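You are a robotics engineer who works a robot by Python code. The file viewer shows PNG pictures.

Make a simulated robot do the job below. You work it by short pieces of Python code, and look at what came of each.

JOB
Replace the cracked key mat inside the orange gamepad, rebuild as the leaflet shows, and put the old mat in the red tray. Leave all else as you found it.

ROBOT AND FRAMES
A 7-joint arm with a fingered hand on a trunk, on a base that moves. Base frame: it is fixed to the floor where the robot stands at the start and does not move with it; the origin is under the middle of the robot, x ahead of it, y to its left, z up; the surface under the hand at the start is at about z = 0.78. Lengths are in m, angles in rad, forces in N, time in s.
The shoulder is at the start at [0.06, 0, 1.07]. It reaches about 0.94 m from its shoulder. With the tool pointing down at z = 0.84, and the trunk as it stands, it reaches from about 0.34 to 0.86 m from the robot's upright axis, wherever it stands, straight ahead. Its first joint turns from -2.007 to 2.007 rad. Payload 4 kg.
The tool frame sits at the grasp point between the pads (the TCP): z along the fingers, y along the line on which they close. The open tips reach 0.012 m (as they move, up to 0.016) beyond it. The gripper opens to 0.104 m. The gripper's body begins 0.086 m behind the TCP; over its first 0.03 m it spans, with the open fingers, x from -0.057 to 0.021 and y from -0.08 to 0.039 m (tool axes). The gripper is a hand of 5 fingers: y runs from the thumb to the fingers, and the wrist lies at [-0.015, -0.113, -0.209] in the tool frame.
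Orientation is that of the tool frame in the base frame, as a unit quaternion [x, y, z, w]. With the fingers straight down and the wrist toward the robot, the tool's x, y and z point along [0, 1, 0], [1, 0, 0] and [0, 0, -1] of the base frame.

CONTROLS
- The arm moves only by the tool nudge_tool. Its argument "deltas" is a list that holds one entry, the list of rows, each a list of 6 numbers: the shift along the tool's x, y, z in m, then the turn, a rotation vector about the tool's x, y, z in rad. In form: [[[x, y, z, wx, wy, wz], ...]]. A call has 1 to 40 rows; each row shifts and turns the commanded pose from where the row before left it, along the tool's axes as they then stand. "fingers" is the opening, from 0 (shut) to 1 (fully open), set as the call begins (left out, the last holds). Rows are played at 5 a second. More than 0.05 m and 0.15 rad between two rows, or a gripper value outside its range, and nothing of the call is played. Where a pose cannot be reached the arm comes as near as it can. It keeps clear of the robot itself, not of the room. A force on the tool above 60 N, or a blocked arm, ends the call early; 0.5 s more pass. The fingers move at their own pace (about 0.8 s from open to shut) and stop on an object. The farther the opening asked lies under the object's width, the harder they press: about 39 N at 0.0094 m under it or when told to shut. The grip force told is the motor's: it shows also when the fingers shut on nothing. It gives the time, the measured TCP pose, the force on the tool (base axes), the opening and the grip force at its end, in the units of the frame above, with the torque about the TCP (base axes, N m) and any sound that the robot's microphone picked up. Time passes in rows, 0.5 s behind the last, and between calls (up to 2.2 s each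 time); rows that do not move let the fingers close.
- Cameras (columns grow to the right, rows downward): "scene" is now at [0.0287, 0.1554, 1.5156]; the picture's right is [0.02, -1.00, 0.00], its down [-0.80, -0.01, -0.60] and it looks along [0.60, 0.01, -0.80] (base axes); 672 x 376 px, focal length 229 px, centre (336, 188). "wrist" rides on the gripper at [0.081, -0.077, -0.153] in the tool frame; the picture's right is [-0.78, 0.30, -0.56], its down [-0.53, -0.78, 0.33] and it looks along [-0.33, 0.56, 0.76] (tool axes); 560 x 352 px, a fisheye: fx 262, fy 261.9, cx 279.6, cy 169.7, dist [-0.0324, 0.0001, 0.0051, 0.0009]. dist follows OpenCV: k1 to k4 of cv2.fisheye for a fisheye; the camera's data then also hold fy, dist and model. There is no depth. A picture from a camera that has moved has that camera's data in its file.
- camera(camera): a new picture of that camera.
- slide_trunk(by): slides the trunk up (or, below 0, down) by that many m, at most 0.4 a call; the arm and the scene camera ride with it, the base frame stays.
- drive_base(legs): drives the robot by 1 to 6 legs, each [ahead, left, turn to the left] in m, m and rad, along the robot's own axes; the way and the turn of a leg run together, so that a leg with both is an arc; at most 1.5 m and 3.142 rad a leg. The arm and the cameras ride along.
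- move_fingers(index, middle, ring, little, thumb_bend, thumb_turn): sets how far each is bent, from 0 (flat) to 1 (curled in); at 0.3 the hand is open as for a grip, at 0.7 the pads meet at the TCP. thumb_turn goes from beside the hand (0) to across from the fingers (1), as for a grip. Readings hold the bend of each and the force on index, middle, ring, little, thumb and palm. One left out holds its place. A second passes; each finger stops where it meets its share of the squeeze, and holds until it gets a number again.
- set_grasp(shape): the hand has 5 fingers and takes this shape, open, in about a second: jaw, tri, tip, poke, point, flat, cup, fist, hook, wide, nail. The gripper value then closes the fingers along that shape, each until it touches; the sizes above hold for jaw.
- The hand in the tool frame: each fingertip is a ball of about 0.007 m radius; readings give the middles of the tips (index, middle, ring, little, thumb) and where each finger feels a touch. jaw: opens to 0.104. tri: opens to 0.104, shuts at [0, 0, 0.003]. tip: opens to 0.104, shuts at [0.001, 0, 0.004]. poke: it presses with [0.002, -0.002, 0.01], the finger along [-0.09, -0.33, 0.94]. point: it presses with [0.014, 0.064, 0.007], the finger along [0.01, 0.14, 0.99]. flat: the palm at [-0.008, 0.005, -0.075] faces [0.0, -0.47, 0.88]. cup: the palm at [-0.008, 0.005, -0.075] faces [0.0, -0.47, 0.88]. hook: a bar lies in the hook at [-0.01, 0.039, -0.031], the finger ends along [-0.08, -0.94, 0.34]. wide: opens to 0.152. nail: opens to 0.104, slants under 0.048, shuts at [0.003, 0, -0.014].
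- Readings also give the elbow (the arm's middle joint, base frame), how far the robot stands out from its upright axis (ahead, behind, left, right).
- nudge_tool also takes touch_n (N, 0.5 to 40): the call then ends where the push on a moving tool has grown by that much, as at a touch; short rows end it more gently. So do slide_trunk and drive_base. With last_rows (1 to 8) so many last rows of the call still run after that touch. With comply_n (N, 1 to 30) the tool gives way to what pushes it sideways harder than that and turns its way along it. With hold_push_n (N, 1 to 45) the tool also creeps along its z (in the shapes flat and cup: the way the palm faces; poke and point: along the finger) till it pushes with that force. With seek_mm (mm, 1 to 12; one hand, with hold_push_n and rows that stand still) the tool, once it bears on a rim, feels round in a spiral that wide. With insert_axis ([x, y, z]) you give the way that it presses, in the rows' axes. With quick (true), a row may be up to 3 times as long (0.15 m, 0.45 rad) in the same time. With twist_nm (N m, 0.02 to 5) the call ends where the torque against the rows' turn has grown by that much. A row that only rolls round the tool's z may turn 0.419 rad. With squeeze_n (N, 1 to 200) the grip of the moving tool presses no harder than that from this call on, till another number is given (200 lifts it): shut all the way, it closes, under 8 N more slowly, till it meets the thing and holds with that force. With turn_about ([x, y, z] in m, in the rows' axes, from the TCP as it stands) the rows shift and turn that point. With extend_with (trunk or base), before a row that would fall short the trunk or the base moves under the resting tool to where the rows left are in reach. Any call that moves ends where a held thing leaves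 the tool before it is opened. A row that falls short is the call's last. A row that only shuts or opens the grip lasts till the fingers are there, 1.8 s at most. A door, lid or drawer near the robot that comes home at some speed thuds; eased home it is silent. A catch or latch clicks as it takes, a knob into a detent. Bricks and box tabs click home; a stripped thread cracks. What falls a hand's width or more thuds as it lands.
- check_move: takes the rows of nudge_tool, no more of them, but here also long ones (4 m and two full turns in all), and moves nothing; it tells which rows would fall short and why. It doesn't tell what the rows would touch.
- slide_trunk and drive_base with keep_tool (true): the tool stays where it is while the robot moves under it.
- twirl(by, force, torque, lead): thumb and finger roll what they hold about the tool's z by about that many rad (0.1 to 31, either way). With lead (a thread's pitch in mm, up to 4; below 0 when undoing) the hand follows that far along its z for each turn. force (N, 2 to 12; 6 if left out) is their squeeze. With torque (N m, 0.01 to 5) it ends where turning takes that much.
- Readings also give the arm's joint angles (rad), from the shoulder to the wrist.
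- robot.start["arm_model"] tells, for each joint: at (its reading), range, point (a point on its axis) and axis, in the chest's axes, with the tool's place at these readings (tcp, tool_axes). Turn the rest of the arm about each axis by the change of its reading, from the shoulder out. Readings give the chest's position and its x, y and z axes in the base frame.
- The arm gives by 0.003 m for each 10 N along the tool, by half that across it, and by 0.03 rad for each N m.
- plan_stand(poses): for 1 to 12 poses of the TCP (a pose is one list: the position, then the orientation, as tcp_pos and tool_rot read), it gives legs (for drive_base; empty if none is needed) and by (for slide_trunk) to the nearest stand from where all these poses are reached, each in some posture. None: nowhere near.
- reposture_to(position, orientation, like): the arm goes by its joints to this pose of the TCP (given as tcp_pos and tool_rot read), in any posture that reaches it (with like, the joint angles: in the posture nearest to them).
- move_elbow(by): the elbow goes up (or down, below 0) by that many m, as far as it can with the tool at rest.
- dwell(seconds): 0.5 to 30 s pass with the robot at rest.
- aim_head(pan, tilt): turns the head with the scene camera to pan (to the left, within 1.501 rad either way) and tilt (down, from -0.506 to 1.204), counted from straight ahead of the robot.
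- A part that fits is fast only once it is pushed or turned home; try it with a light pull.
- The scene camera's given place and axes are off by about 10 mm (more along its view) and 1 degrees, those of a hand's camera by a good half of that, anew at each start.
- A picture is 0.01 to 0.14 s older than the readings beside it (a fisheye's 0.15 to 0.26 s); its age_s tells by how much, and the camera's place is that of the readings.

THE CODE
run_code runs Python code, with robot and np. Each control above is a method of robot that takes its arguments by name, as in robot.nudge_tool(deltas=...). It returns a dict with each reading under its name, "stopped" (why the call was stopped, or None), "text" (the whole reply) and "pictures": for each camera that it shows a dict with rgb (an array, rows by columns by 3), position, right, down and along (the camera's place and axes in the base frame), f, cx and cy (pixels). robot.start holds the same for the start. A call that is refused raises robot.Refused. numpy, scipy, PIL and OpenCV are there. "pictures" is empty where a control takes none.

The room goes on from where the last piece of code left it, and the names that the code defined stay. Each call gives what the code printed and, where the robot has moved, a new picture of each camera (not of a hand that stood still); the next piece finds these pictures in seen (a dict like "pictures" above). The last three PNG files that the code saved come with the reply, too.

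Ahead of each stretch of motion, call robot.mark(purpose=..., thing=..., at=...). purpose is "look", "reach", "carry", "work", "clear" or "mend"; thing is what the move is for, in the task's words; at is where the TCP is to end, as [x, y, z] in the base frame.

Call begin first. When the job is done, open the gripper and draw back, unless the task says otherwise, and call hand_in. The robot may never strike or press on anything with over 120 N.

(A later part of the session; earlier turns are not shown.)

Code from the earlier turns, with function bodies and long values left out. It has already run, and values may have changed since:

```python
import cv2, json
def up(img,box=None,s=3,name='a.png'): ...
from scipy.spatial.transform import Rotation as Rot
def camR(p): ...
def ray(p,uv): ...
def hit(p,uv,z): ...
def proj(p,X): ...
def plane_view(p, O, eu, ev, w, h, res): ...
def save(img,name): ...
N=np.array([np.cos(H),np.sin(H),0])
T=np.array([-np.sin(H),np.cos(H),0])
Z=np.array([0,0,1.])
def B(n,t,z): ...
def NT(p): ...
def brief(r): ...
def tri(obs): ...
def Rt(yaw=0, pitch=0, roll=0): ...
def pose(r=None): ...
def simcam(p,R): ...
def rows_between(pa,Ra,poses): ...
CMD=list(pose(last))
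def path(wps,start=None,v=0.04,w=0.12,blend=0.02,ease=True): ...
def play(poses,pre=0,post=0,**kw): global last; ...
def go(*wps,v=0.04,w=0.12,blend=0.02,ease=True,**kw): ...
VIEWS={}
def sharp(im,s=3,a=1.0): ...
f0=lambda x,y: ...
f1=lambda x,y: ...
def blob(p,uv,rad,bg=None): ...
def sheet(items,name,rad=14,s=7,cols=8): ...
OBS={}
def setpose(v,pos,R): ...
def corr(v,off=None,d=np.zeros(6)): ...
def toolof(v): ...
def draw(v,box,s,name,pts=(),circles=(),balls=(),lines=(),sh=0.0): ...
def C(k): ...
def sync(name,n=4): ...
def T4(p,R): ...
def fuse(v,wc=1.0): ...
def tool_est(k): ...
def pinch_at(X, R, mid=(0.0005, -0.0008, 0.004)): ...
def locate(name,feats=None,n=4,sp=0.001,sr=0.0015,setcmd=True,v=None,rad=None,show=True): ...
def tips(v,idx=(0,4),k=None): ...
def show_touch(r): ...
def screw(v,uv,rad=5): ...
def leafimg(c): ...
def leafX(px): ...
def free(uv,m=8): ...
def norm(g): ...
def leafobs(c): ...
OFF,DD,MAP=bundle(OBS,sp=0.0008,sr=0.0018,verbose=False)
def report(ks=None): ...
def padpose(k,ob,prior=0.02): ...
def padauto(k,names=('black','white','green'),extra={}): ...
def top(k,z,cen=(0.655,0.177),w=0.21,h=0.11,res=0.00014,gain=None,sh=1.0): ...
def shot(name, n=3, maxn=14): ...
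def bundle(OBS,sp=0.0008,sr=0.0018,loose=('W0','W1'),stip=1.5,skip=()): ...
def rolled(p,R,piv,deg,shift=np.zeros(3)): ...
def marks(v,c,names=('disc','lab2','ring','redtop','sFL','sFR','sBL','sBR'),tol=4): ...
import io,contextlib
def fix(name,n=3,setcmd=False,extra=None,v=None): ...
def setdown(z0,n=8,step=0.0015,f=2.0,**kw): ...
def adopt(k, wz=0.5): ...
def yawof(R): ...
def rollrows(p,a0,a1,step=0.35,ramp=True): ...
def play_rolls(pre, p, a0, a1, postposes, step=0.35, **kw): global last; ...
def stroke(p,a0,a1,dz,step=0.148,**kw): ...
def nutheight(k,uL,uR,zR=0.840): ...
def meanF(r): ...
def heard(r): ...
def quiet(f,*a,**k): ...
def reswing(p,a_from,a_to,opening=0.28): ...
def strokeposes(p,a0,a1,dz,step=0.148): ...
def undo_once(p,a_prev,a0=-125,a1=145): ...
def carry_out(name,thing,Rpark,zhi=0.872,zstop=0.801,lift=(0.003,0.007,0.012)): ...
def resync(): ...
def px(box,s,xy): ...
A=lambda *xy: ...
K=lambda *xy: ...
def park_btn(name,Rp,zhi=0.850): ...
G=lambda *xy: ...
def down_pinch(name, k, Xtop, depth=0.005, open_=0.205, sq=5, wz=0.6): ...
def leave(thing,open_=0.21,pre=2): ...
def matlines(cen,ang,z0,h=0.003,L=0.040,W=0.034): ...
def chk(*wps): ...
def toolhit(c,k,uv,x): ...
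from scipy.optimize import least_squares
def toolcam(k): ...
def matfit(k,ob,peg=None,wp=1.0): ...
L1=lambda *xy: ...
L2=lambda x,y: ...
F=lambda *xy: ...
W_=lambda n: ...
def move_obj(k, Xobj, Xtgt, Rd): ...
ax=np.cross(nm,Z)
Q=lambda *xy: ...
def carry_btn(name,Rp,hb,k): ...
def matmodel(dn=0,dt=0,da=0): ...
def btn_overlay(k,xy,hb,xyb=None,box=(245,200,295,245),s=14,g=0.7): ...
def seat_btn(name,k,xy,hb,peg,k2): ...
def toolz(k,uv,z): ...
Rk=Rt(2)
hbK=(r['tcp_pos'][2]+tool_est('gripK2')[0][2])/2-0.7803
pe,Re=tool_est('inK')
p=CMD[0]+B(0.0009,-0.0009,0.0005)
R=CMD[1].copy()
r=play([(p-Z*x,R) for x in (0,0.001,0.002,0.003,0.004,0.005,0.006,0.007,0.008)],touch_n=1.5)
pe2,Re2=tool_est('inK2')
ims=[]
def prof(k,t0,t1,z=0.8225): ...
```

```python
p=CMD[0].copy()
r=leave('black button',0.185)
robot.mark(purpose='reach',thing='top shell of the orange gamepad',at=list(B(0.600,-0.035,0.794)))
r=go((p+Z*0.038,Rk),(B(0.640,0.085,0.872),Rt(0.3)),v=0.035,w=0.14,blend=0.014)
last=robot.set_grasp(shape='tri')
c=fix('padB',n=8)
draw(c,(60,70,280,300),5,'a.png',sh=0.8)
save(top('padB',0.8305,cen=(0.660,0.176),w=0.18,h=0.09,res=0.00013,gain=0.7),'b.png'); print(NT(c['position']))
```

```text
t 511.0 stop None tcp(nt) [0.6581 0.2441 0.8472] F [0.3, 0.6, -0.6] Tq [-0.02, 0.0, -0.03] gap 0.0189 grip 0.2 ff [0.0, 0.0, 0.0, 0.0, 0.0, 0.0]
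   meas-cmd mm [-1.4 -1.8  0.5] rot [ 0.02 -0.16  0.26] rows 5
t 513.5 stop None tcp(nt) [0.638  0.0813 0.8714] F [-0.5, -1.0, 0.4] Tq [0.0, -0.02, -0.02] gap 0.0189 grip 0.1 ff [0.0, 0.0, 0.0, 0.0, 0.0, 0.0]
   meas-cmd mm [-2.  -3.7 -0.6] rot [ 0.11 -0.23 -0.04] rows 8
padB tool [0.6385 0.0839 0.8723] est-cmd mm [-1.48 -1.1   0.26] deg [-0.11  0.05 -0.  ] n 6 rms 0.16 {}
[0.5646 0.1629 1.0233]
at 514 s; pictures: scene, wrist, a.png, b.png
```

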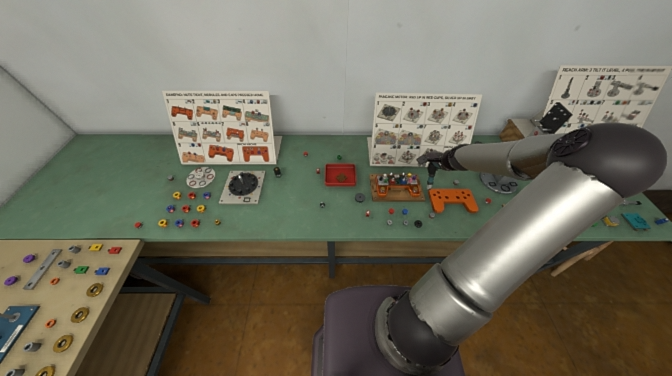

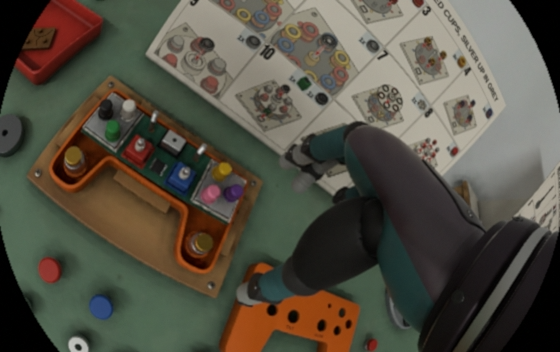

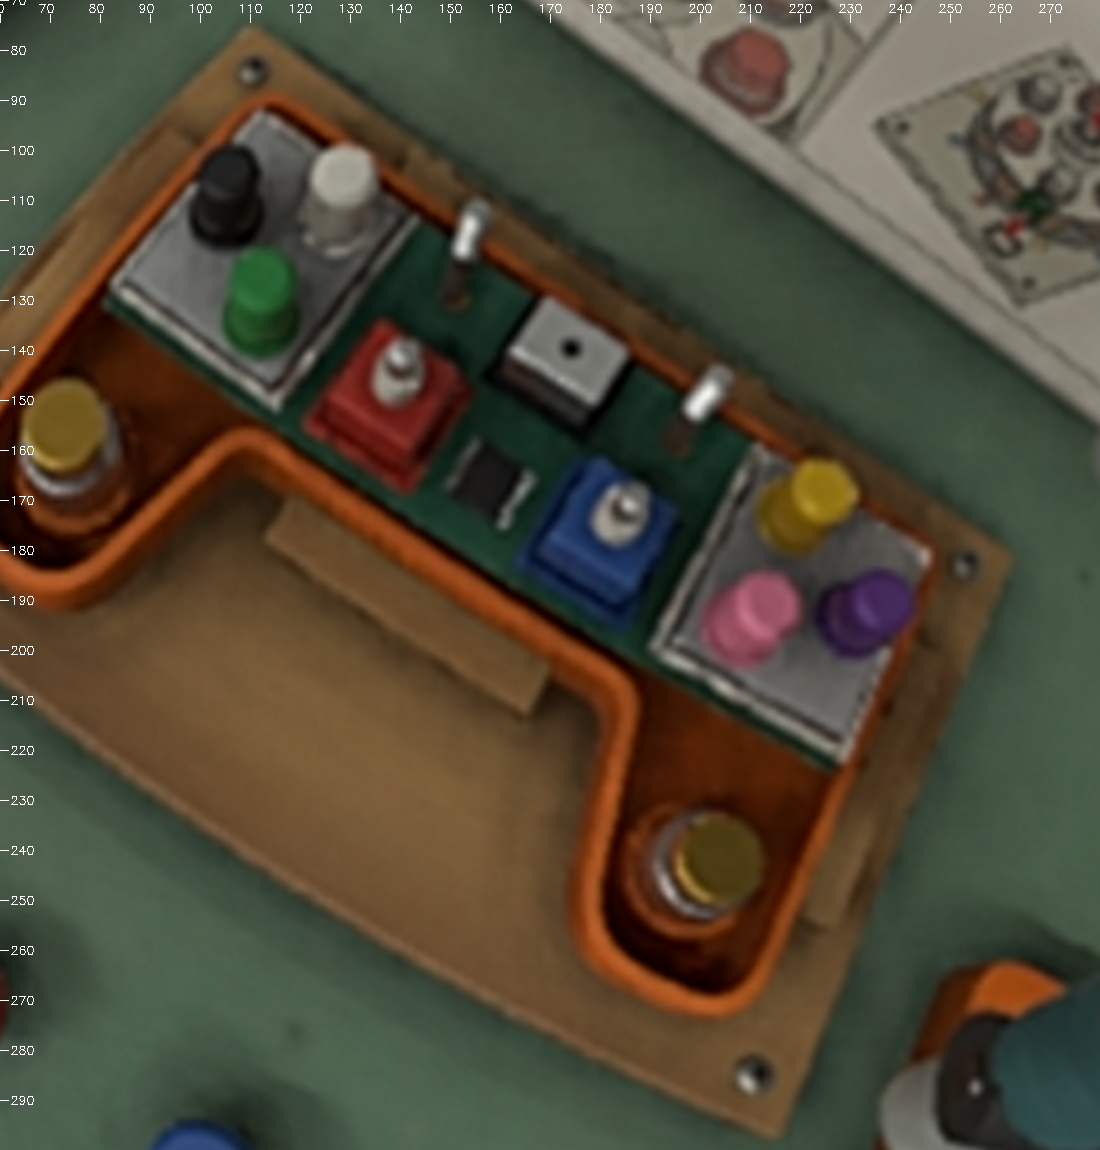

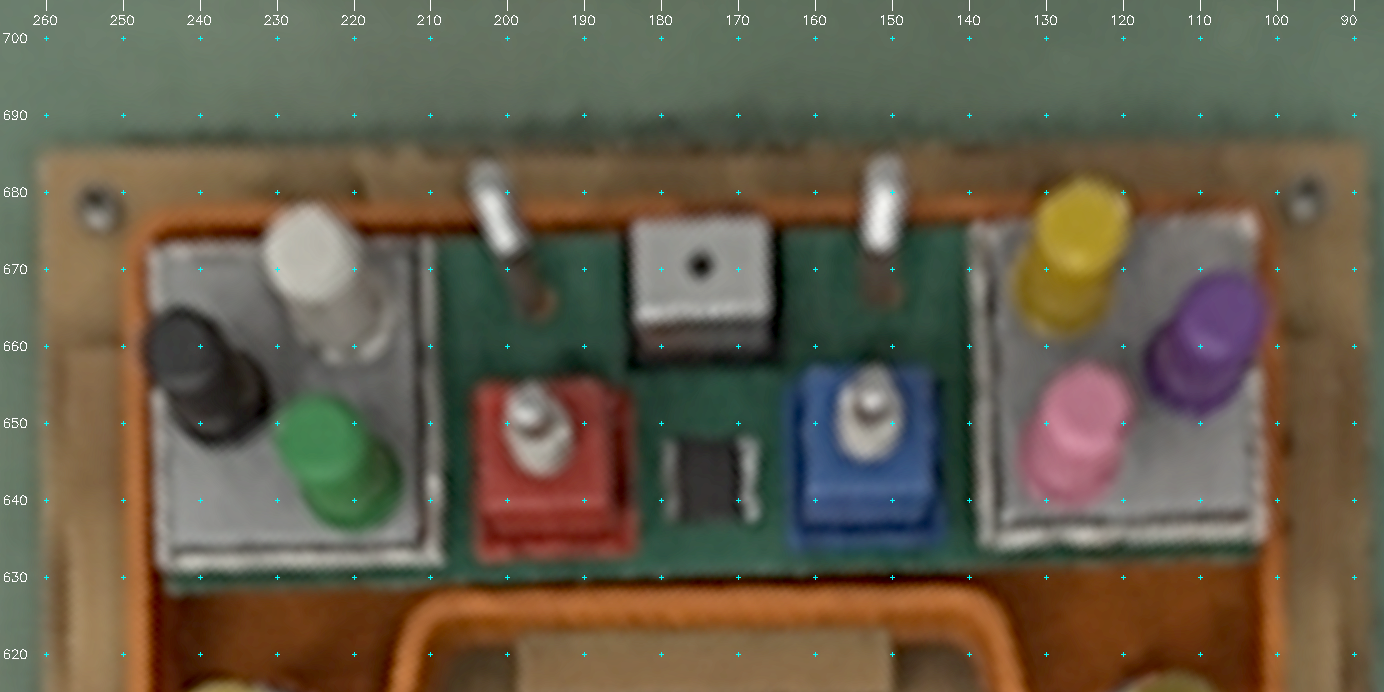

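```python
Rs=Rt(0.3)
r=go((B(0.606,-0.025,0.855),Rs),(B(0.6008,-0.035,0.822),Rs),v=0.035,blend=0.014,post=1,fingers=0.76,squeeze_n=14)
c=fix('preS2',n=6)
draw(c,(100,120,380,352),4.5,'a.png',sh=0.5,balls=tips(c,idx=(0,1,4),k='preS2'))
print(r['fingertips'])
```

```text
t 516.5 stop None tcp(nt) [ 0.6011 -0.0373  0.8218] F [0.9, 0.1, -0.2] Tq [0.03, -0.01, 0.01] gap 0.0794 grip 0.1 ff [0.0, 0.1, 0.0, 0.0, 0.0, 0.1]
   meas-cmd mm [ 0.3 -2.3 -0.2] rot [ 0.11 -0.23 -0.04] rows 8
preS2 tool [ 0.602  -0.0365  0.8222] est-cmd mm [ 1.2  -1.55  0.15] deg [-0.08  0.04  0.  ] n 1 rms 0.09 {'sFR': np.float64(0.1)}
[[0.0089, 0.0463, 0.0042], [-0.0097, 0.0475, 0.0035], [-0.0251, -0.0066, -0.0556], [-0.0362, -0.0076, -0.0621], [0.0005, -0.047, 0.003]]
at 516 s; pictures: scene, wrist, a.png
```

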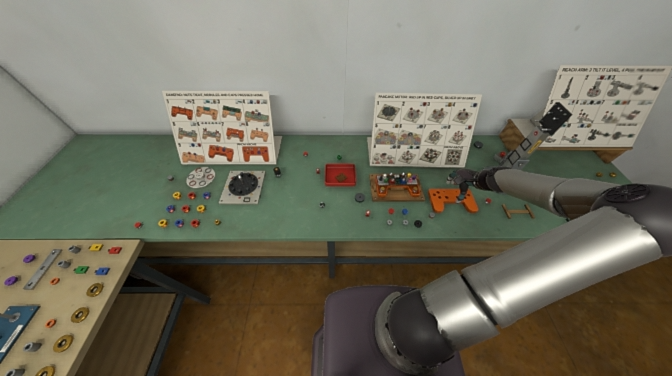

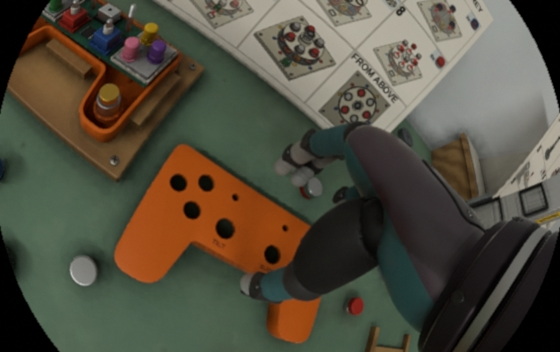

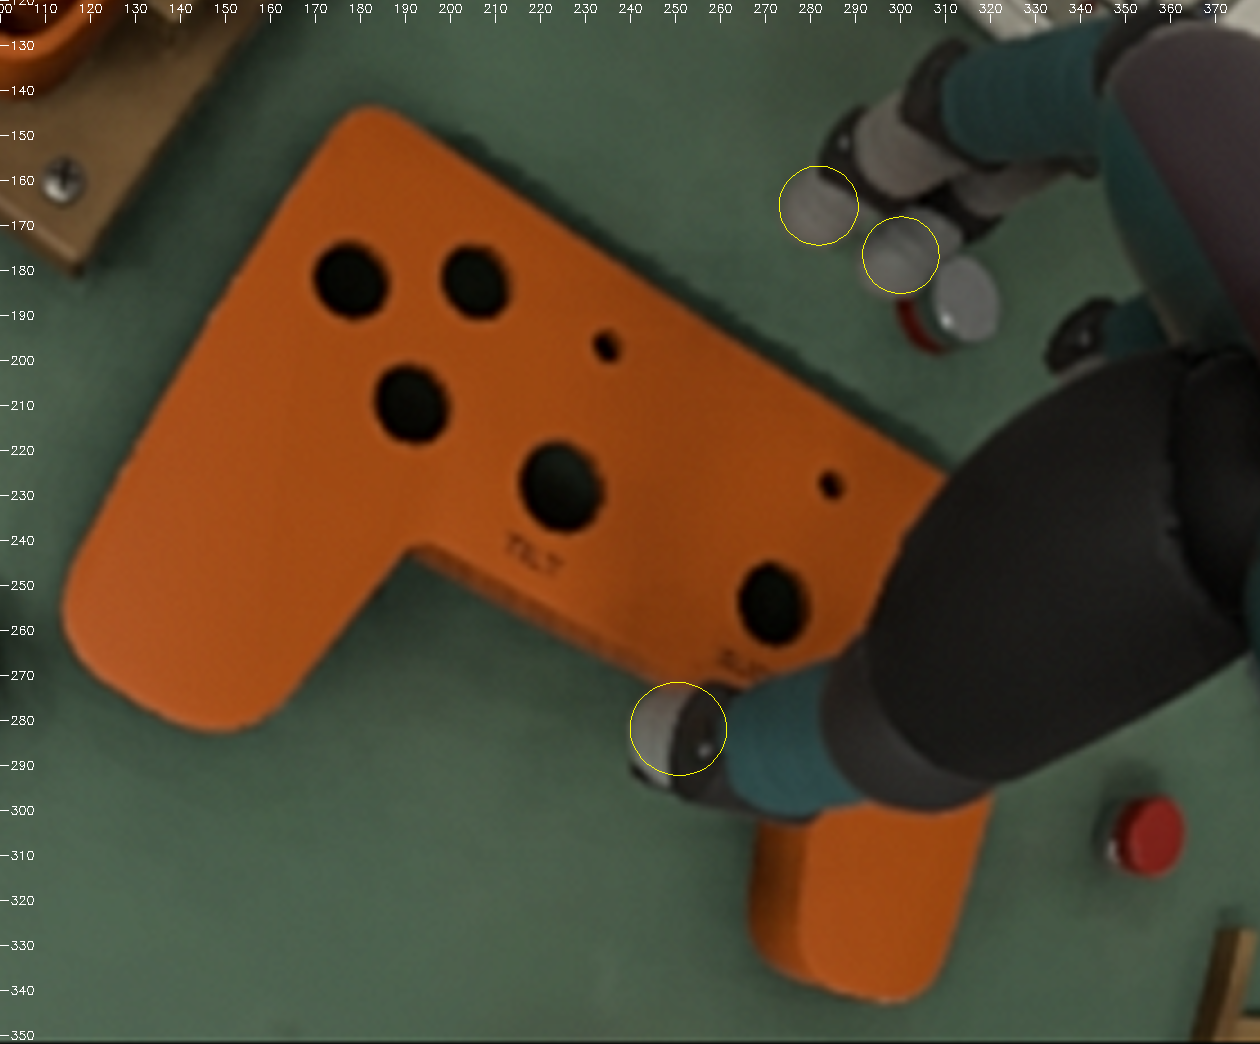

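```python
SHM={'k':(0,0.0677),'w':(0.012,0.050),'g':(-0.012,0.050),'sL':(0.015,0.025),'sR':(0.015,-0.025),'jL':(-0.0105,0.022),'jR':(-0.0105,-0.022)}
SHR={'k':9,'w':9,'g':9,'sL':4,'sR':4,'jL':10.5,'jR':10}
def hole(v,u0,rad):
    s=5; im=v['rgb']; R_=int(rad+3); x0,y0=int(round(u0[0]))-R_,int(round(u0[1]))-R_
    M=np.array([[1/s,0,x0],[0,1/s,y0]],float)
    c=cv2.warpAffine(im,M,(2*R_*s+1,2*R_*s+1),flags=cv2.INTER_CUBIC|cv2.WARP_INVERSE_MAP).astype(float)
    yy,xx=np.mgrid[:c.shape[0],:c.shape[1]]; cx,cy=(u0[0]-x0)*s,(u0[1]-y0)*s; rr=np.hypot(xx-cx,yy-cy)/s
    o=c[...,0]-c[...,2]; bg=np.percentile(o[(rr>rad+1)&(rr<rad+3)],70)
    m=((o<bg*0.62)&(rr<rad+2.5)).astype(np.uint8); n,lab=cv2.connectedComponents(m); m=lab==lab[int(cy),int(cx)]
    return np.array([xx[m].mean()/s+x0,yy[m].mean()/s+y0]),np.sqrt(m.sum()/np.pi)/s
def shellfit(k,guess,z0,flat=True):
    c=toolcam(k); ob={}
    for n,u in guess.items():
        for _ in range(2): u,rad=hole(VIEWS[k],u,SHR[n])
        ob[n]=u
    def P(x,n):
        R=Rot.from_rotvec([0 if flat else x[4],0 if flat else x[5],x[3]]).as_matrix(); return x[:3]+R@np.array([SHM[n][1],SHM[n][0],0])
    f=lambda x: np.concatenate([proj(c,P(x,n))-u for n,u in ob.items()])
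    s=least_squares(f,[0,0,z0,0]+([] if flat else [0,0]),x_scale=[1e-3]*3+[0.01]*(1 if flat else 3))
    print(k,'centre mm',(s.x[:3]*1000).round(2),'rot',np.degrees(s.x[3:]).round(2),'res',s.fun.round(1)); return s.x,ob
S4=lambda *xy: px((100,120),4.5,xy)
g={'k':S4(351,281),'w':S4(476,282),'g':S4(412,404),'sL':S4(606,346),'sR':S4(831,485),'jL':S4(561,487),'jR':S4(773,604)}
x,ob=shellfit('preS2',g,0.026); x2,_=shellfit('preS2',g,0.026,False)
g0={'k':(191,167),'w':(222.5,168.5),'g':(206.5,199),'sL':(255,185),'sR':(308.5,220.5),'jL':(244,220)}
xs,_=shellfit('setS',g0,-0.003); xs2,_=shellfit('setS',g0,-0.003,False)
print(tool_est('preS2')[0][2]-x[2],tool_est('setS')[0][2]-xs[2])
```

```text
preS2 centre mm [ 2.61 -5.09 23.55] rot [0.65] res [ 0.1  0.1  0.1 -0.  -0.3  0.  -0.   0.1 -0.   0.3  0.1 -0.2  0.2 -0.3]
preS2 centre mm [ 2.7  -5.21 23.3 ] rot [ 0.45 -0.48  0.6 ] res [ 0.   0.   0.1 -0.1 -0.3  0.1  0.1  0.1 -0.1  0.3  0.1 -0.1  0.1 -0.3]
setS centre mm [ 2.02 -3.25 -4.76] rot [0.59] res [ 0.1  0.1 -0.1 -0.2 -0.2  0.  -0.1  0.2  0.1  0.1  0.2 -0.4]
setS centre mm [ 2.05 -3.29 -4.71] rot [ 0.47 -0.61  0.37] res [ 0.1  0.1  0.  -0.3 -0.2  0.2  0.   0.2 -0.   0.1  0.2 -0.3]
0.7986043840894848 0.7987957625794945
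at 516 s; pictures: none, as the robot has not moved
```

```python
d=CMD[1]@np.array([0.0019,-0.0018,0.0281]); p1=CMD[0]+d; h=-d[2]
r=play([(p1+Z*h*f,Rs) for f in (0.85,0.58,0.32,0.13,0.03,0.0)],post=1,fingers=0.70); show_touch(r)
r=play([],post=3,fingers=0.3,squeeze_n=14); show_touch(r)
c=fix('gripS2',n=4)
xs,ob=shellfit('gripS2',{k:np.array(u)+[1.5,0.8] for k,u in g0.items()},-0.004)
draw(c,(100,110,380,352),4,'a.png',sh=0.5);
```

```text
t 517.9 stop None tcp(nt) [ 0.5972 -0.0363  0.7946] F [0.3, -0.4, 1.0] Tq [0.04, -0.01, -0.02] gap 0.0742 grip 0.1 ff [0.0, 0.1, 0.0, 0.0, 0.0, 0.0]
   meas-cmd mm [-1.7 -3.2  0.7] rot [ 0.11 -0.23 -0.2 ] rows 7
   fingertips: [[0.0076, 0.0439, 0.0044], [-0.0091, 0.0423, 0.0038], [-0.0251, -0.0066, -0.0556], [-0.0362, -0.0076, -0.0621], [0.0006, -0.0438, 0.003]]
t 519.7 stop None tcp(nt) [ 0.5973 -0.0359  0.7944] F [0.7, -0.2, -0.2] Tq [0.01, -0.02, 0.01] gap 0.0529 grip 14.2 ff [6.7, 7.5, 0.0, 0.0, 14.1, 0.0]
   meas-cmd mm [-1.7 -2.8  0.5] rot [ 0.11 -0.23 -0.04] rows 3
   > mean force: [0.03, 0.14, -0.02]
   > touch: [[0.0089, 0.0287, 0.004], [-0.0092, 0.0278, 0.0044], -, -, [0.0004, -0.032, 0.003]]
   fingertips: [[0.0092, 0.0324, 0.0043], [-0.0084, 0.0332, 0.0037], [-0.0244, -0.0061, -0.0637], [-0.0358, -0.0061, -0.07], [-0.0006, -0.0375, 0.003]]
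   touch: [[0.0089, 0.0287, 0.004], [-0.0092, 0.0278, 0.0044], -, -, [0.0004, -0.032, 0.003]]
gripS2 tool [ 0.5981 -0.0341  0.7941] est-cmd mm [-0.91 -0.95  0.24] deg [-0.08  0.05  0.03] n 1 rms 0.04 {'sFR': np.float64(0.0)}
gripS2 centre mm [ 1.13 -5.67 -8.75] rot [1.69] res [-0.3 -0.7  0.5 -0.5 -0.8  0.3  1.3  0.7 -1.6 -0.8  0.7  0.9]
at 520 s; pictures: scene, wrist, a.png
```

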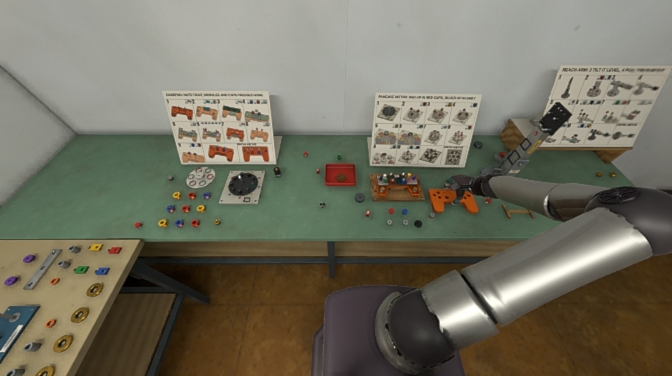

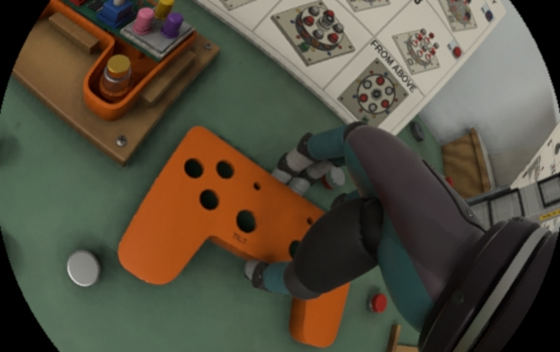

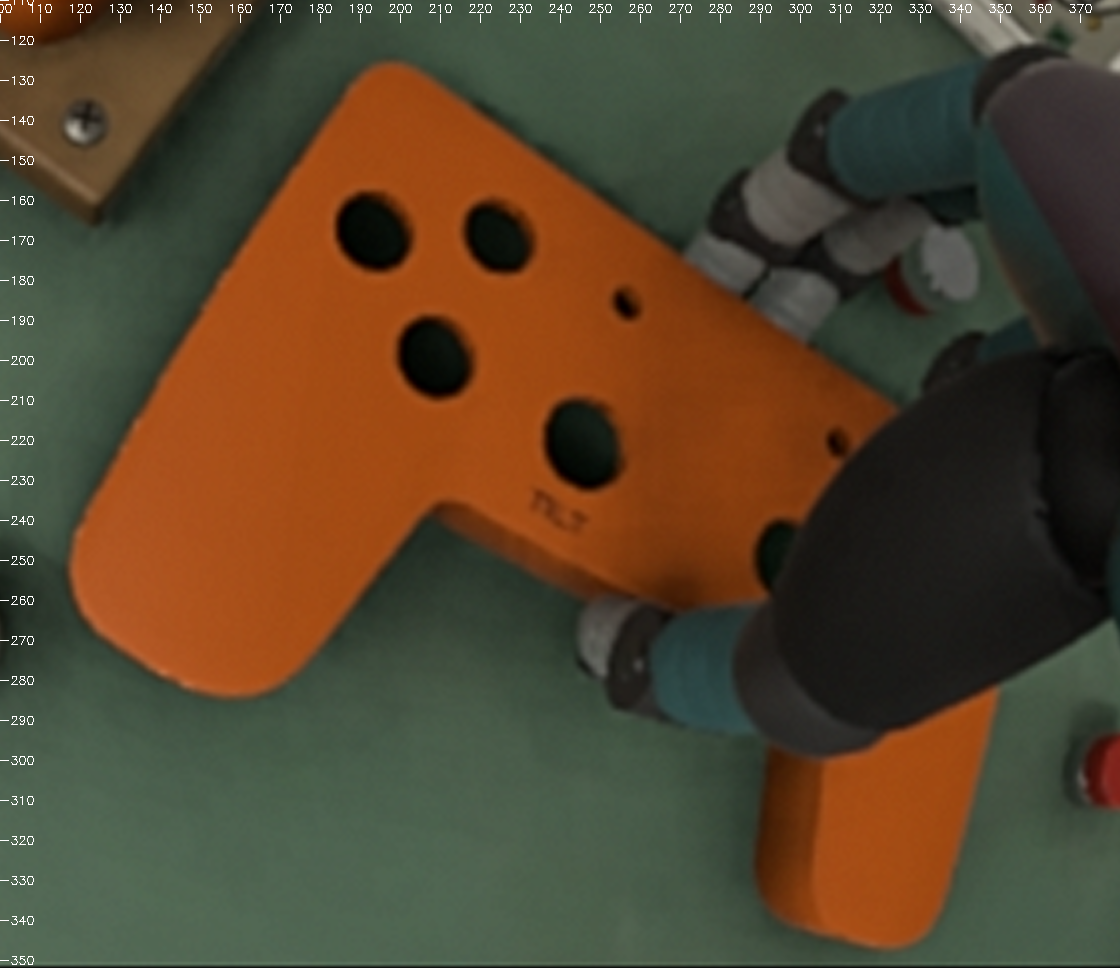

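```python
SHR['sR']=2.2
g1={'k':(193.3,167.8),'w':(224.8,169.2),'g':(208.7,199.3),'sL':(256.5,185.7),'sR':(309.3,220.5),'jL':(245.7,221)}
xs,ob1=shellfit('gripS2',g1,-0.004)
xs_,_=shellfit('gripS2',{k:u for k,u in g1.items() if k!='sR'},-0.004)
Rp=Rt(1.8+np.degrees(xs[3]))
tp=B(0.6620,0.1747,0.8465)-Rp@xs[:3]; print(NT(tp))
robot.mark(purpose='carry',thing='top shell of the orange gamepad',at=list(tp-Z*0.019))
p,R=CMD[0].copy(),CMD[1].copy(); a=p.copy(); a[2]=0.872; b=tp.copy(); b[2]=0.880
r=play([(p+Z*h,R) for h in (0.003,0.012)]+path([(a,R),(B(0.635,0.06,0.880),Rp),(b,Rp),(tp+Z*0.006,Rp)],start=(p+Z*0.012,R),v=0.03,w=0.12,blend=0.012),post=1); show_touch(r)
c=fix('ovS',n=6)
draw(c,(100,100,380,352),4,'a.png',sh=0.5);
```

```text
gripS2 centre mm [ 0.6  -4.06 -6.09] rot [1.27] res [-0.  -0.2  0.2 -0.2 -0.5  0.2  0.5  0.4 -0.5 -0.3  0.3  0.1]
gripS2 centre mm [ 0.34 -3.24 -4.73] rot [1.05] res [ 0.1  0.1  0.1 -0.1 -0.4  0.1  0.1  0.3  0.2 -0.4]
[0.6661 0.1743 0.8404]
t 523.1 stop None tcp(nt) [0.6642 0.1708 0.8465] F [0.7, 0.0, -0.9] Tq [0.03, 0.03, -0.01] gap 0.0533 grip 14.0 ff [6.6, 7.1, 0.0, 0.0, 13.7, 0.1]
   meas-cmd mm [-1.9 -3.5  0.1] rot [ 0.16  0.02 -0.14] rows 16
   > touch: [[0.0089, 0.028, 0.0043], [-0.0092, 0.0283, 0.0043], -, -, [0.0, -0.0318, 0.0033]]
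   fingertips: [[0.0092, 0.0324, 0.0043], [-0.0084, 0.0332, 0.0037], [-0.027, -0.0036, -0.0658], [-0.0375, -0.0054, -0.0704], [-0.0006, -0.0375, 0.003]]
   touch: [[0.0089, 0.028, 0.0043], [-0.0092, 0.0283, 0.0043], -, -, [0.0, -0.0318, 0.0033]]
ovS tool [0.6644 0.1721 0.8506] est-cmd mm [-1.66 -2.21  4.21] deg [ 0.09  0.08 -0.13] n 7 rms 0.24 {'disc': np.float64(0.4), 'sBL': np.float64(0.1)}
at 523 s; pictures: scene, wrist, a.png
```

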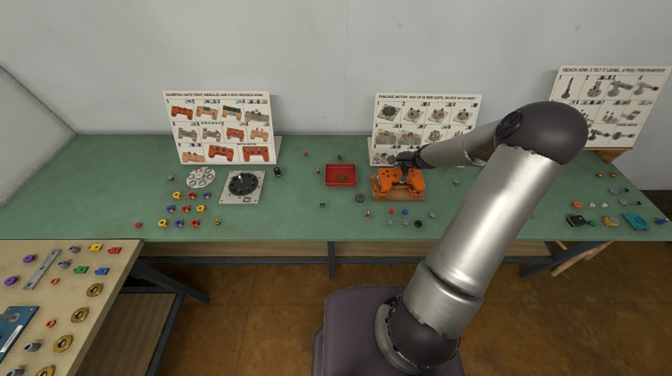

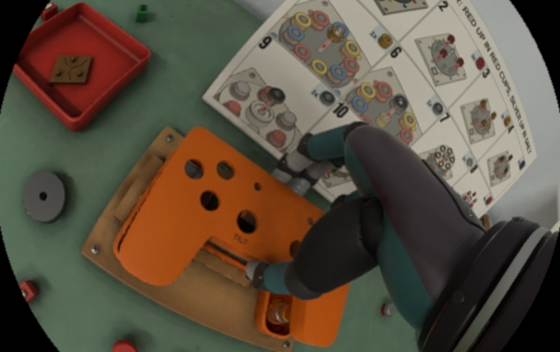

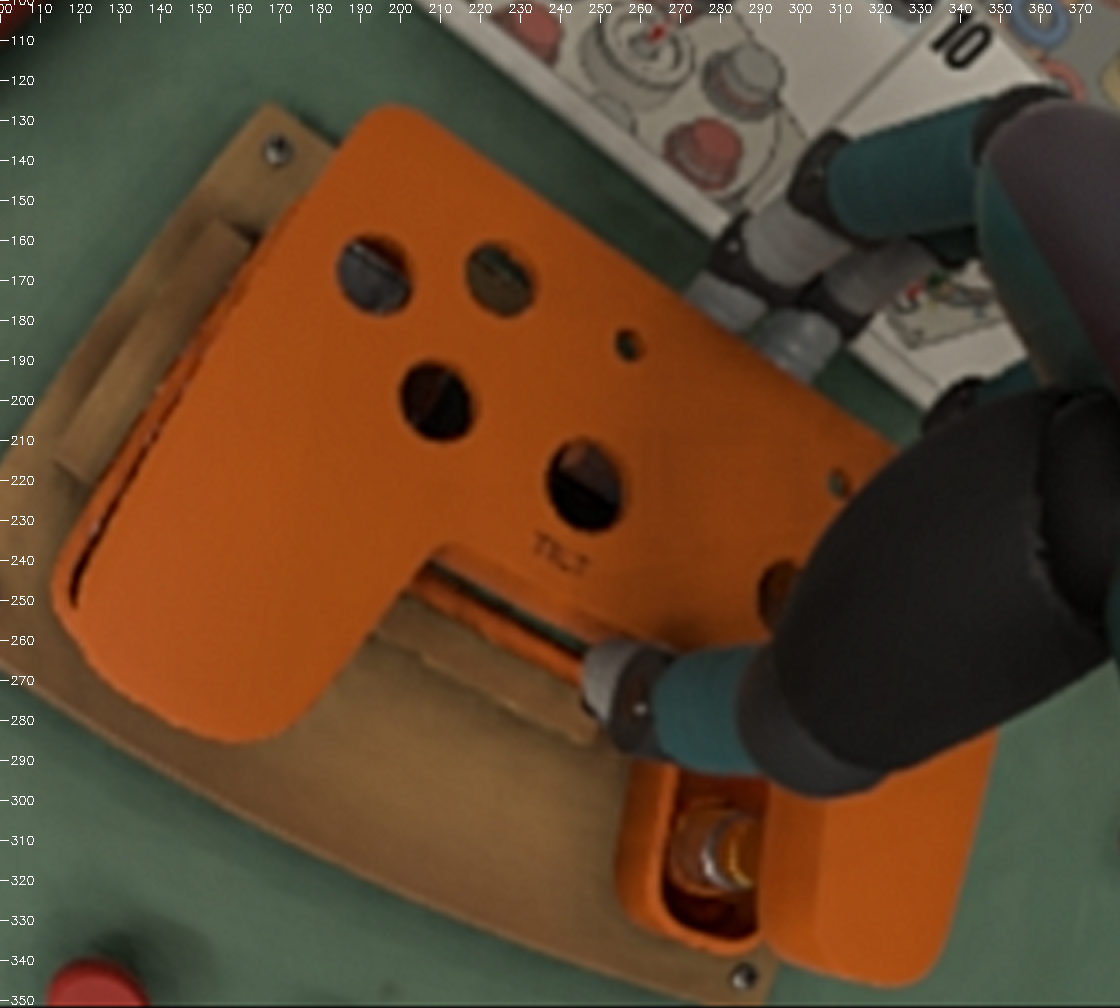

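```python
print(OBS['ovS'].keys(), OBS['padB'].keys())
def scr(k,guess):
    v=VIEWS[k]; c=C(k); o={}
    for n,u in guess.items():
        d=np.linalg.norm(MAP[n]-c['position']); o[n]=screw(v,np.array(u,float),max(4,int(round(0.0055*262/d))))
        print(k,n,o[n].round(2),'model',proj(c,MAP[n]).round(2))
    return o
oB=scr('padB',{'sBL':(110.6,84.2),'sBR':(252.8,182.6),'sFR':(210.6,285.2),'sFL':(37.5,174.5)})
oS=scr('ovS',{'sBL':(169.3,137.5),'sFR':(286,344.3),'sFL':(95.5,250)})
```

```text
dict_keys(['L10', 'L16', 'L21', 'L26', 'L29', 'disc', 'sBL']) dict_keys(['L7', 'L10', 'L16', 'L19', 'L21', 'L27'])
padB sBL [110.46  83.96] model [110.29  83.78]
padB sBR [253.31 182.77] model [253.62 182.19]
padB sFR [210.46 285.48] model [210.13 284.99]
padB sFL [ 37.31 172.53] model [ 36.44 172.3 ]
ovS sBL [169.35 137.33] model [169.3  137.19]
ovS sFR [285.65 344.87] model [285.61 343.73]
ovS sFL [ 94.13 248.82] model [ 93.79 248.85]
at 523 s; pictures: none, as the robot has not moved
```

```python
c=fix('ovS',n=8)
def crops(k,names,s=14,R_=9):
    c=C(k); ims=[]
    for n in names:
        u=proj(c,MAP[n]); im=draw(c,(u[0]-R_,u[1]-R_,u[0]+R_+0.01,u[1]+R_+0.01),s,None,pts=[MAP[n]])[:2*R_*s,:2*R_*s]; ims.append((255*(im/255.)**0.7).astype(np.uint8))
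    return np.hstack(ims)
a=crops('ovS',['sBL','sFL','sFR','disc','lab2']); b=crops('padB',['sBL','sFL','sFR','sBR','disc']); d=crops('liftS1',['sBL','sFL','sFR','disc','lab2'])
save(np.vstack([a,b,d]),'a.png')
print(VIEWS['ovS']['age_s'], NT(VIEWS['ovS']['raw'][0]), NT(c['position']), last['chest position'], VIEWS['liftS1']['read']['chest position'])
print(last['joint angles'],VIEWS['liftS1']['read']['joint angles'])
```

```text
ovS tool [0.6644 0.1721 0.8506] est-cmd mm [-1.65 -2.22  4.2 ] deg [ 0.09  0.08 -0.12] n 7 rms 0.24 {'disc': np.float64(0.4), 'sBL': np.float64(0.1)}
0.199 [0.5838 0.248  1.0012] [0.5871 0.247  1.002 ] [-0.0093, 0.2803, 1.0688] [-0.0098, 0.2789, 1.0642]
[0.565, 0.763, 0.387, 1.751, -0.187, 0.066, -0.241] [0.494, 0.766, 0.316, 1.763, -0.374, 0.023, 0.023]
at 523 s; pictures: a.png
```

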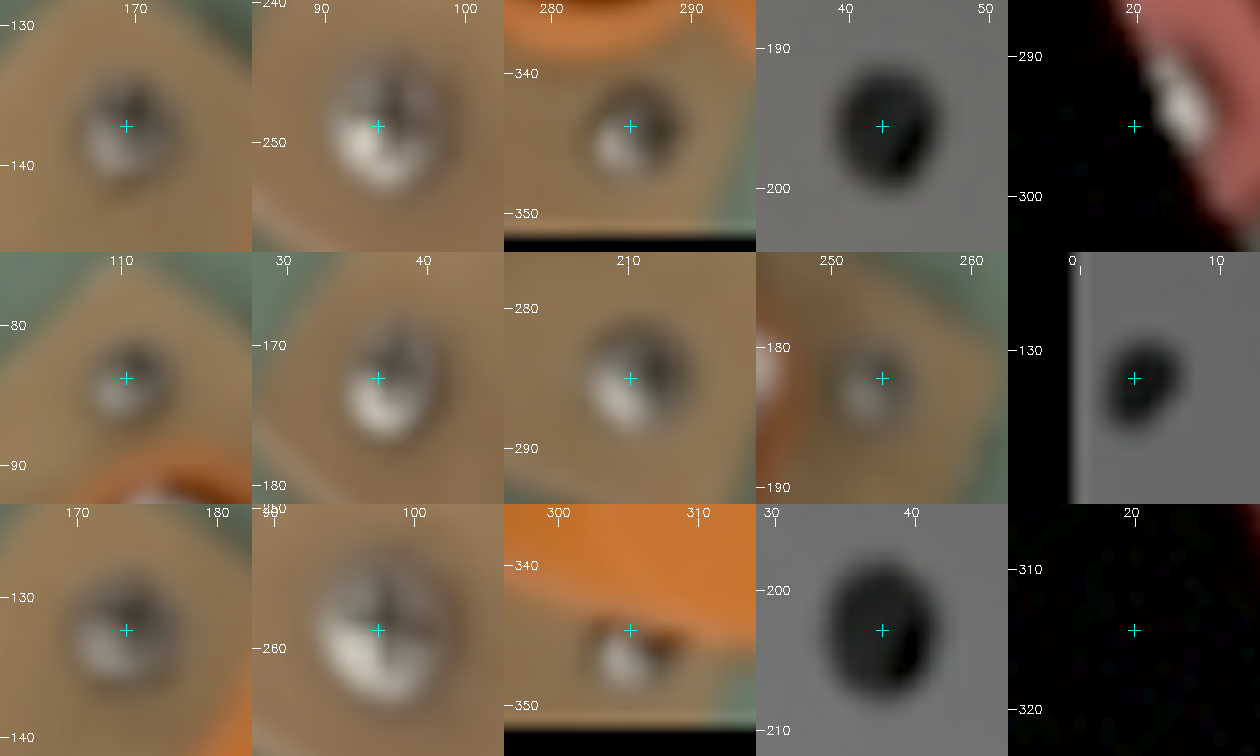

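```python
with contextlib.redirect_stdout(io.StringIO()):
    locate('padB',{**OBS['padB'],'sBL':(110.4,83.9),'sFL':(37.2,172.6),'sFR':(210.5,285.1),'sBR':(253.1,182.5)},v=VIEWS['padB'],setcmd=False)
    locate('ovS',{**OBS['ovS'],'sFL':(94.2,248.7),'sFR':(285.9,343.9)},v=VIEWS['ovS'],setcmd=False)
print(NT(tool_est('padB')[0]),NT(tool_est('ovS')[0]))
cB=C('padB'); P5=lambda *xy: px((60,70),5,xy)
PADM={'k':(0,0.0677),'w':(0.012,0.050),'g':(-0.012,0.050),'y':(0.012,-0.050),'pu':(0,-0.0677),'pi':(-0.012,-0.050)}
def padpts(cen,yaw):
    a=np.radians(yaw); u=N*np.cos(a)+T*np.sin(a); w=np.cross(Z,u); c0=B(cen[0],cen[1],0)
    o={k:c0+u*m[0]+w*m[1]+Z*0.830 for k,m in PADM.items()}
    o.update({k:c0+u*SHM[k][0]+w*SHM[k][1]+Z*z_ for k,z_ in (('sL',0.8386),('sR',0.8386),('jL',0.8355),('jR',0.8355))}); return o
pp=padpts((0.6623,0.1749),1.75)
draw(cB,(90,90,250,205),8,'a.png',sh=0.8,circles=[(pp[k],0.0056) for k in PADM]+[(pp[k],0.002) for k in ('sL','sR','jL','jR')])
a=top('padB',0.810,cen=(0.625,0.176),w=0.19,h=0.09,res=0.00014,gain=0.7); b=top('ovS',0.810,cen=(0.625,0.176),w=0.19,h=0.09,res=0.00014,gain=0.7)
save(np.vstack([a,b]),'b.png')
```

```text
[0.6384 0.0841 0.8725] [0.6643 0.1722 0.8506]
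at 523 s; pictures: a.png, b.png
```

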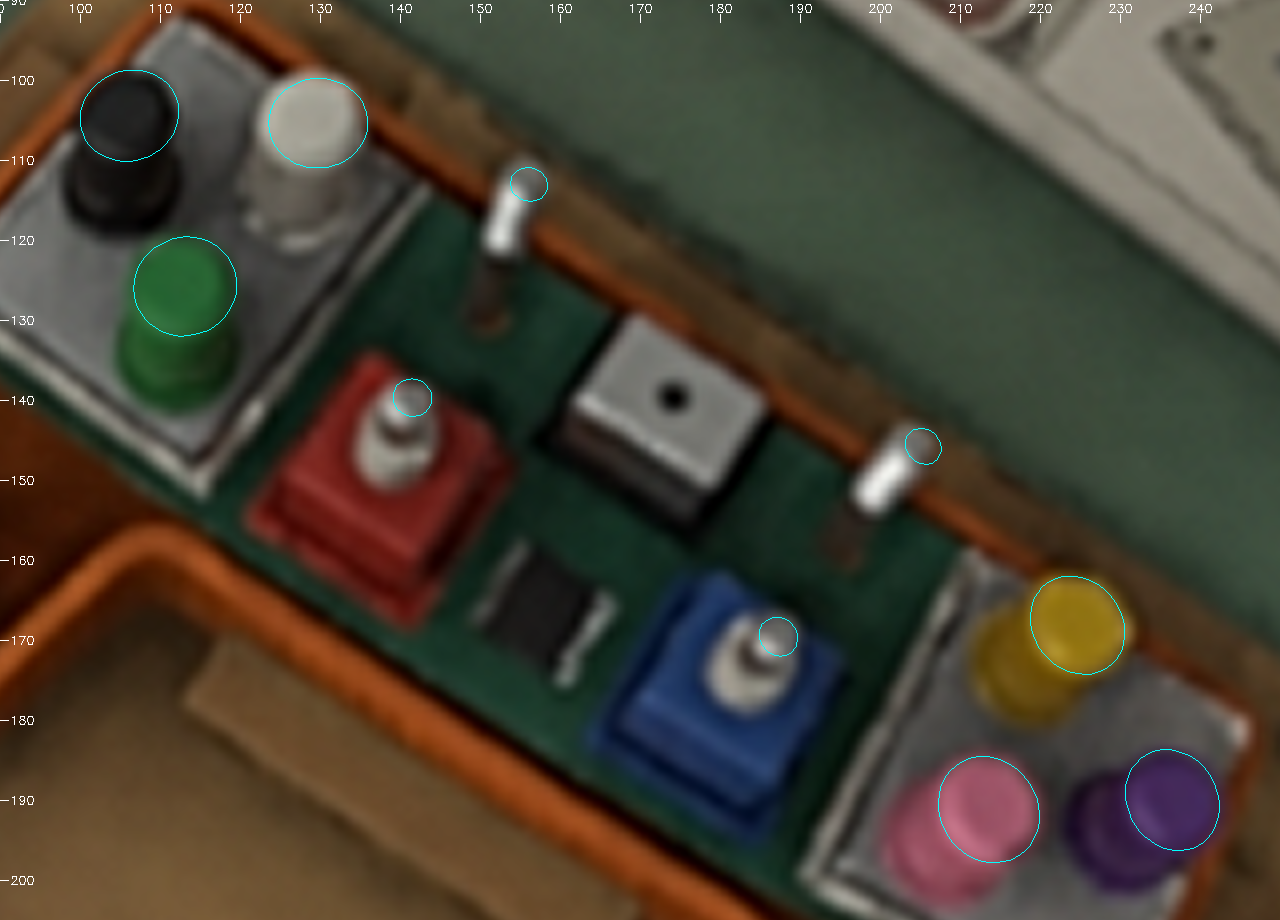

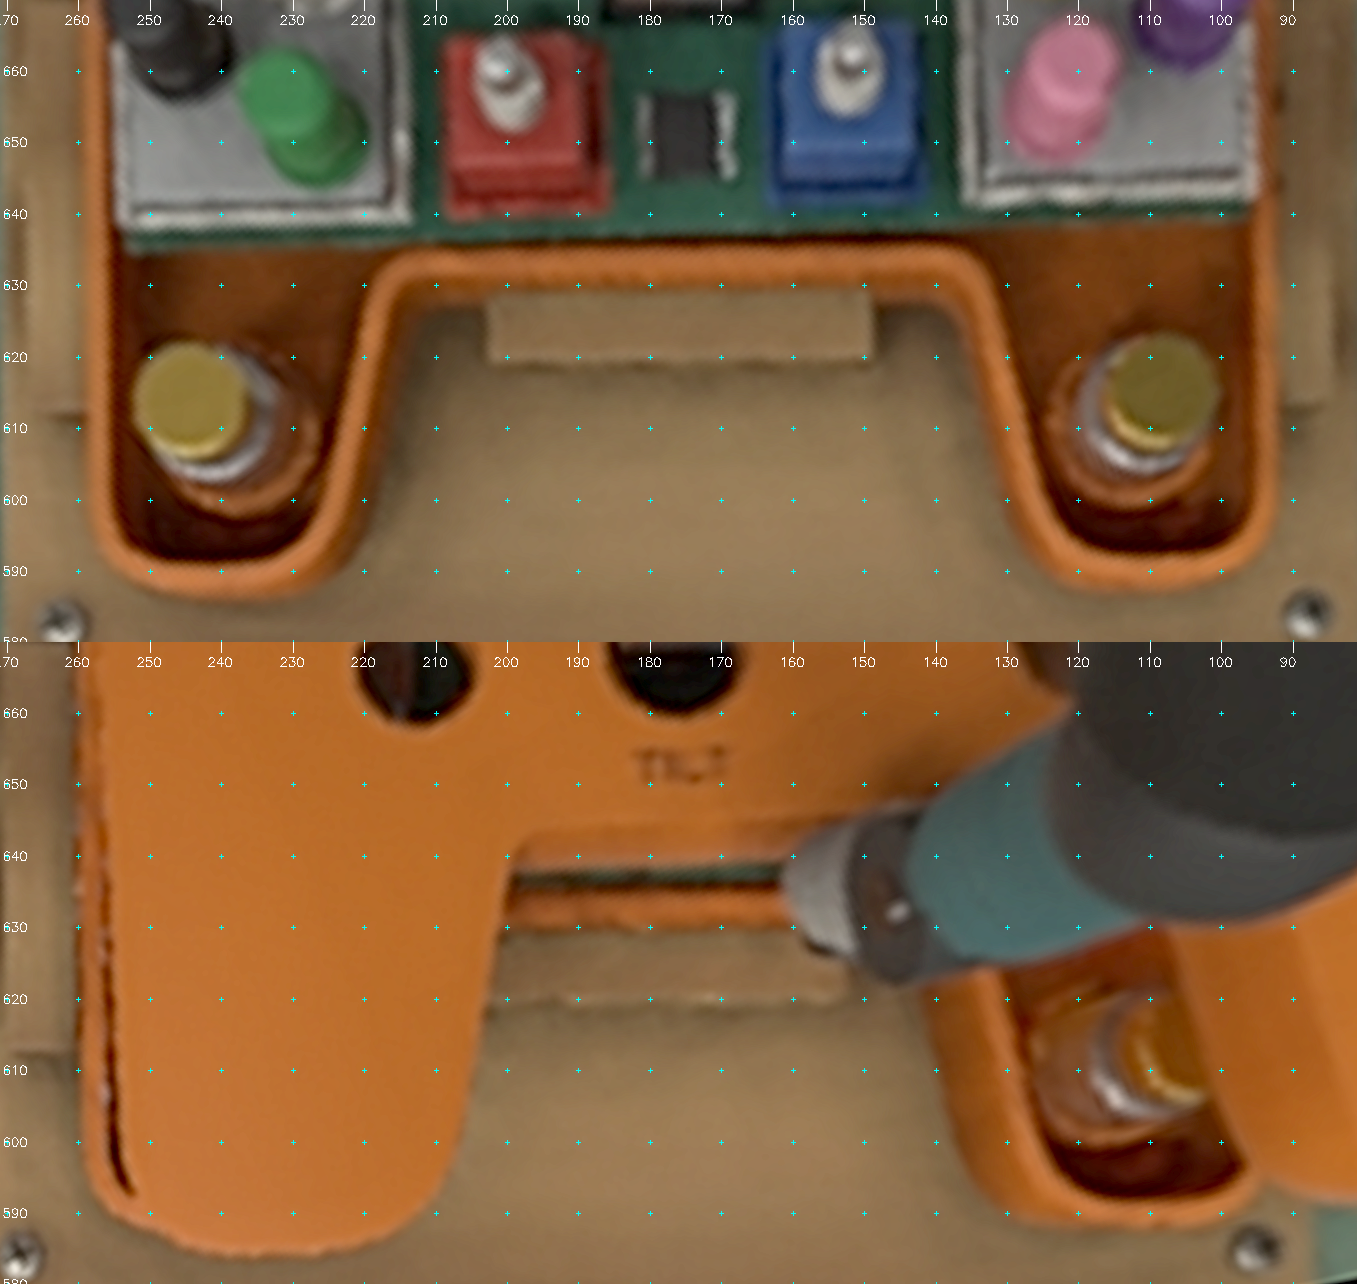

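```python
g2={k:np.array(u)+[0.4,0.7] for k,u in g1.items() if k!='sR'}
xo,ob2=shellfit('ovS',g2,-0.004)
print({k:(ob2[k]-ob1[k]).round(2) for k in ob2})
def shell_overlay(k,x,box=(175,150,325,260),s=8):
    pe,Re=tool_est(k); R=Rot.from_rotvec([0,0,x[3]]).as_matrix()
    cs=[(pe+Re@(x[:3]+R@np.array([SHM[n][1],SHM[n][0],0])),{'k':.0066,'w':.0066,'g':.0066,'sL':.0028,'sR':.0028,'jL':.0078,'jR':.0078}[n]) for n in SHM]
    return draw(C(k),box,s,None,sh=0.8,circles=cs)
save(shell_overlay('ovS',xo),'a.png')
pe,Re=tool_est('ovS'); print(NT(pe+Re@xo[:3]), yawof(Re)-np.degrees(xo[3]))
# the same fit on the picture where the shell was just off the pad
xl,_=shellfit('liftS1',{'k':(191.4,166.5),'g':(206.5,198.3),'jL':(244,219.7)},-0.004)
pe,Re=tool_est('liftS1'); print(NT(pe+Re@xl[:3]), yawof(Re)-np.degrees(xl[3]))
```

```text
ovS centre mm [-0.01 -3.54 -5.38] rot [0.56] res [ 0.1  0.1 -0.1 -0.  -0.4  0.1  0.2  0.4  0.2 -0.5]
{'k': array([0.11, 1.12]), 'w': array([0.37, 0.67]), 'g': array([0.51, 1.17]), 'sL': array([0.34, 0.38]), 'jL': array([0.68, 1.  ])}
[0.6608 0.172  0.856 ] 2.37952893988298
liftS1 centre mm [ 1.66 -3.46 -4.87] rot [1.22] res [ 0.2  0.  -0.3  0.1  0.1 -0.1]
[0.6606 0.1776 0.8369] -0.9204787574107001
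at 523 s; pictures: a.png
```

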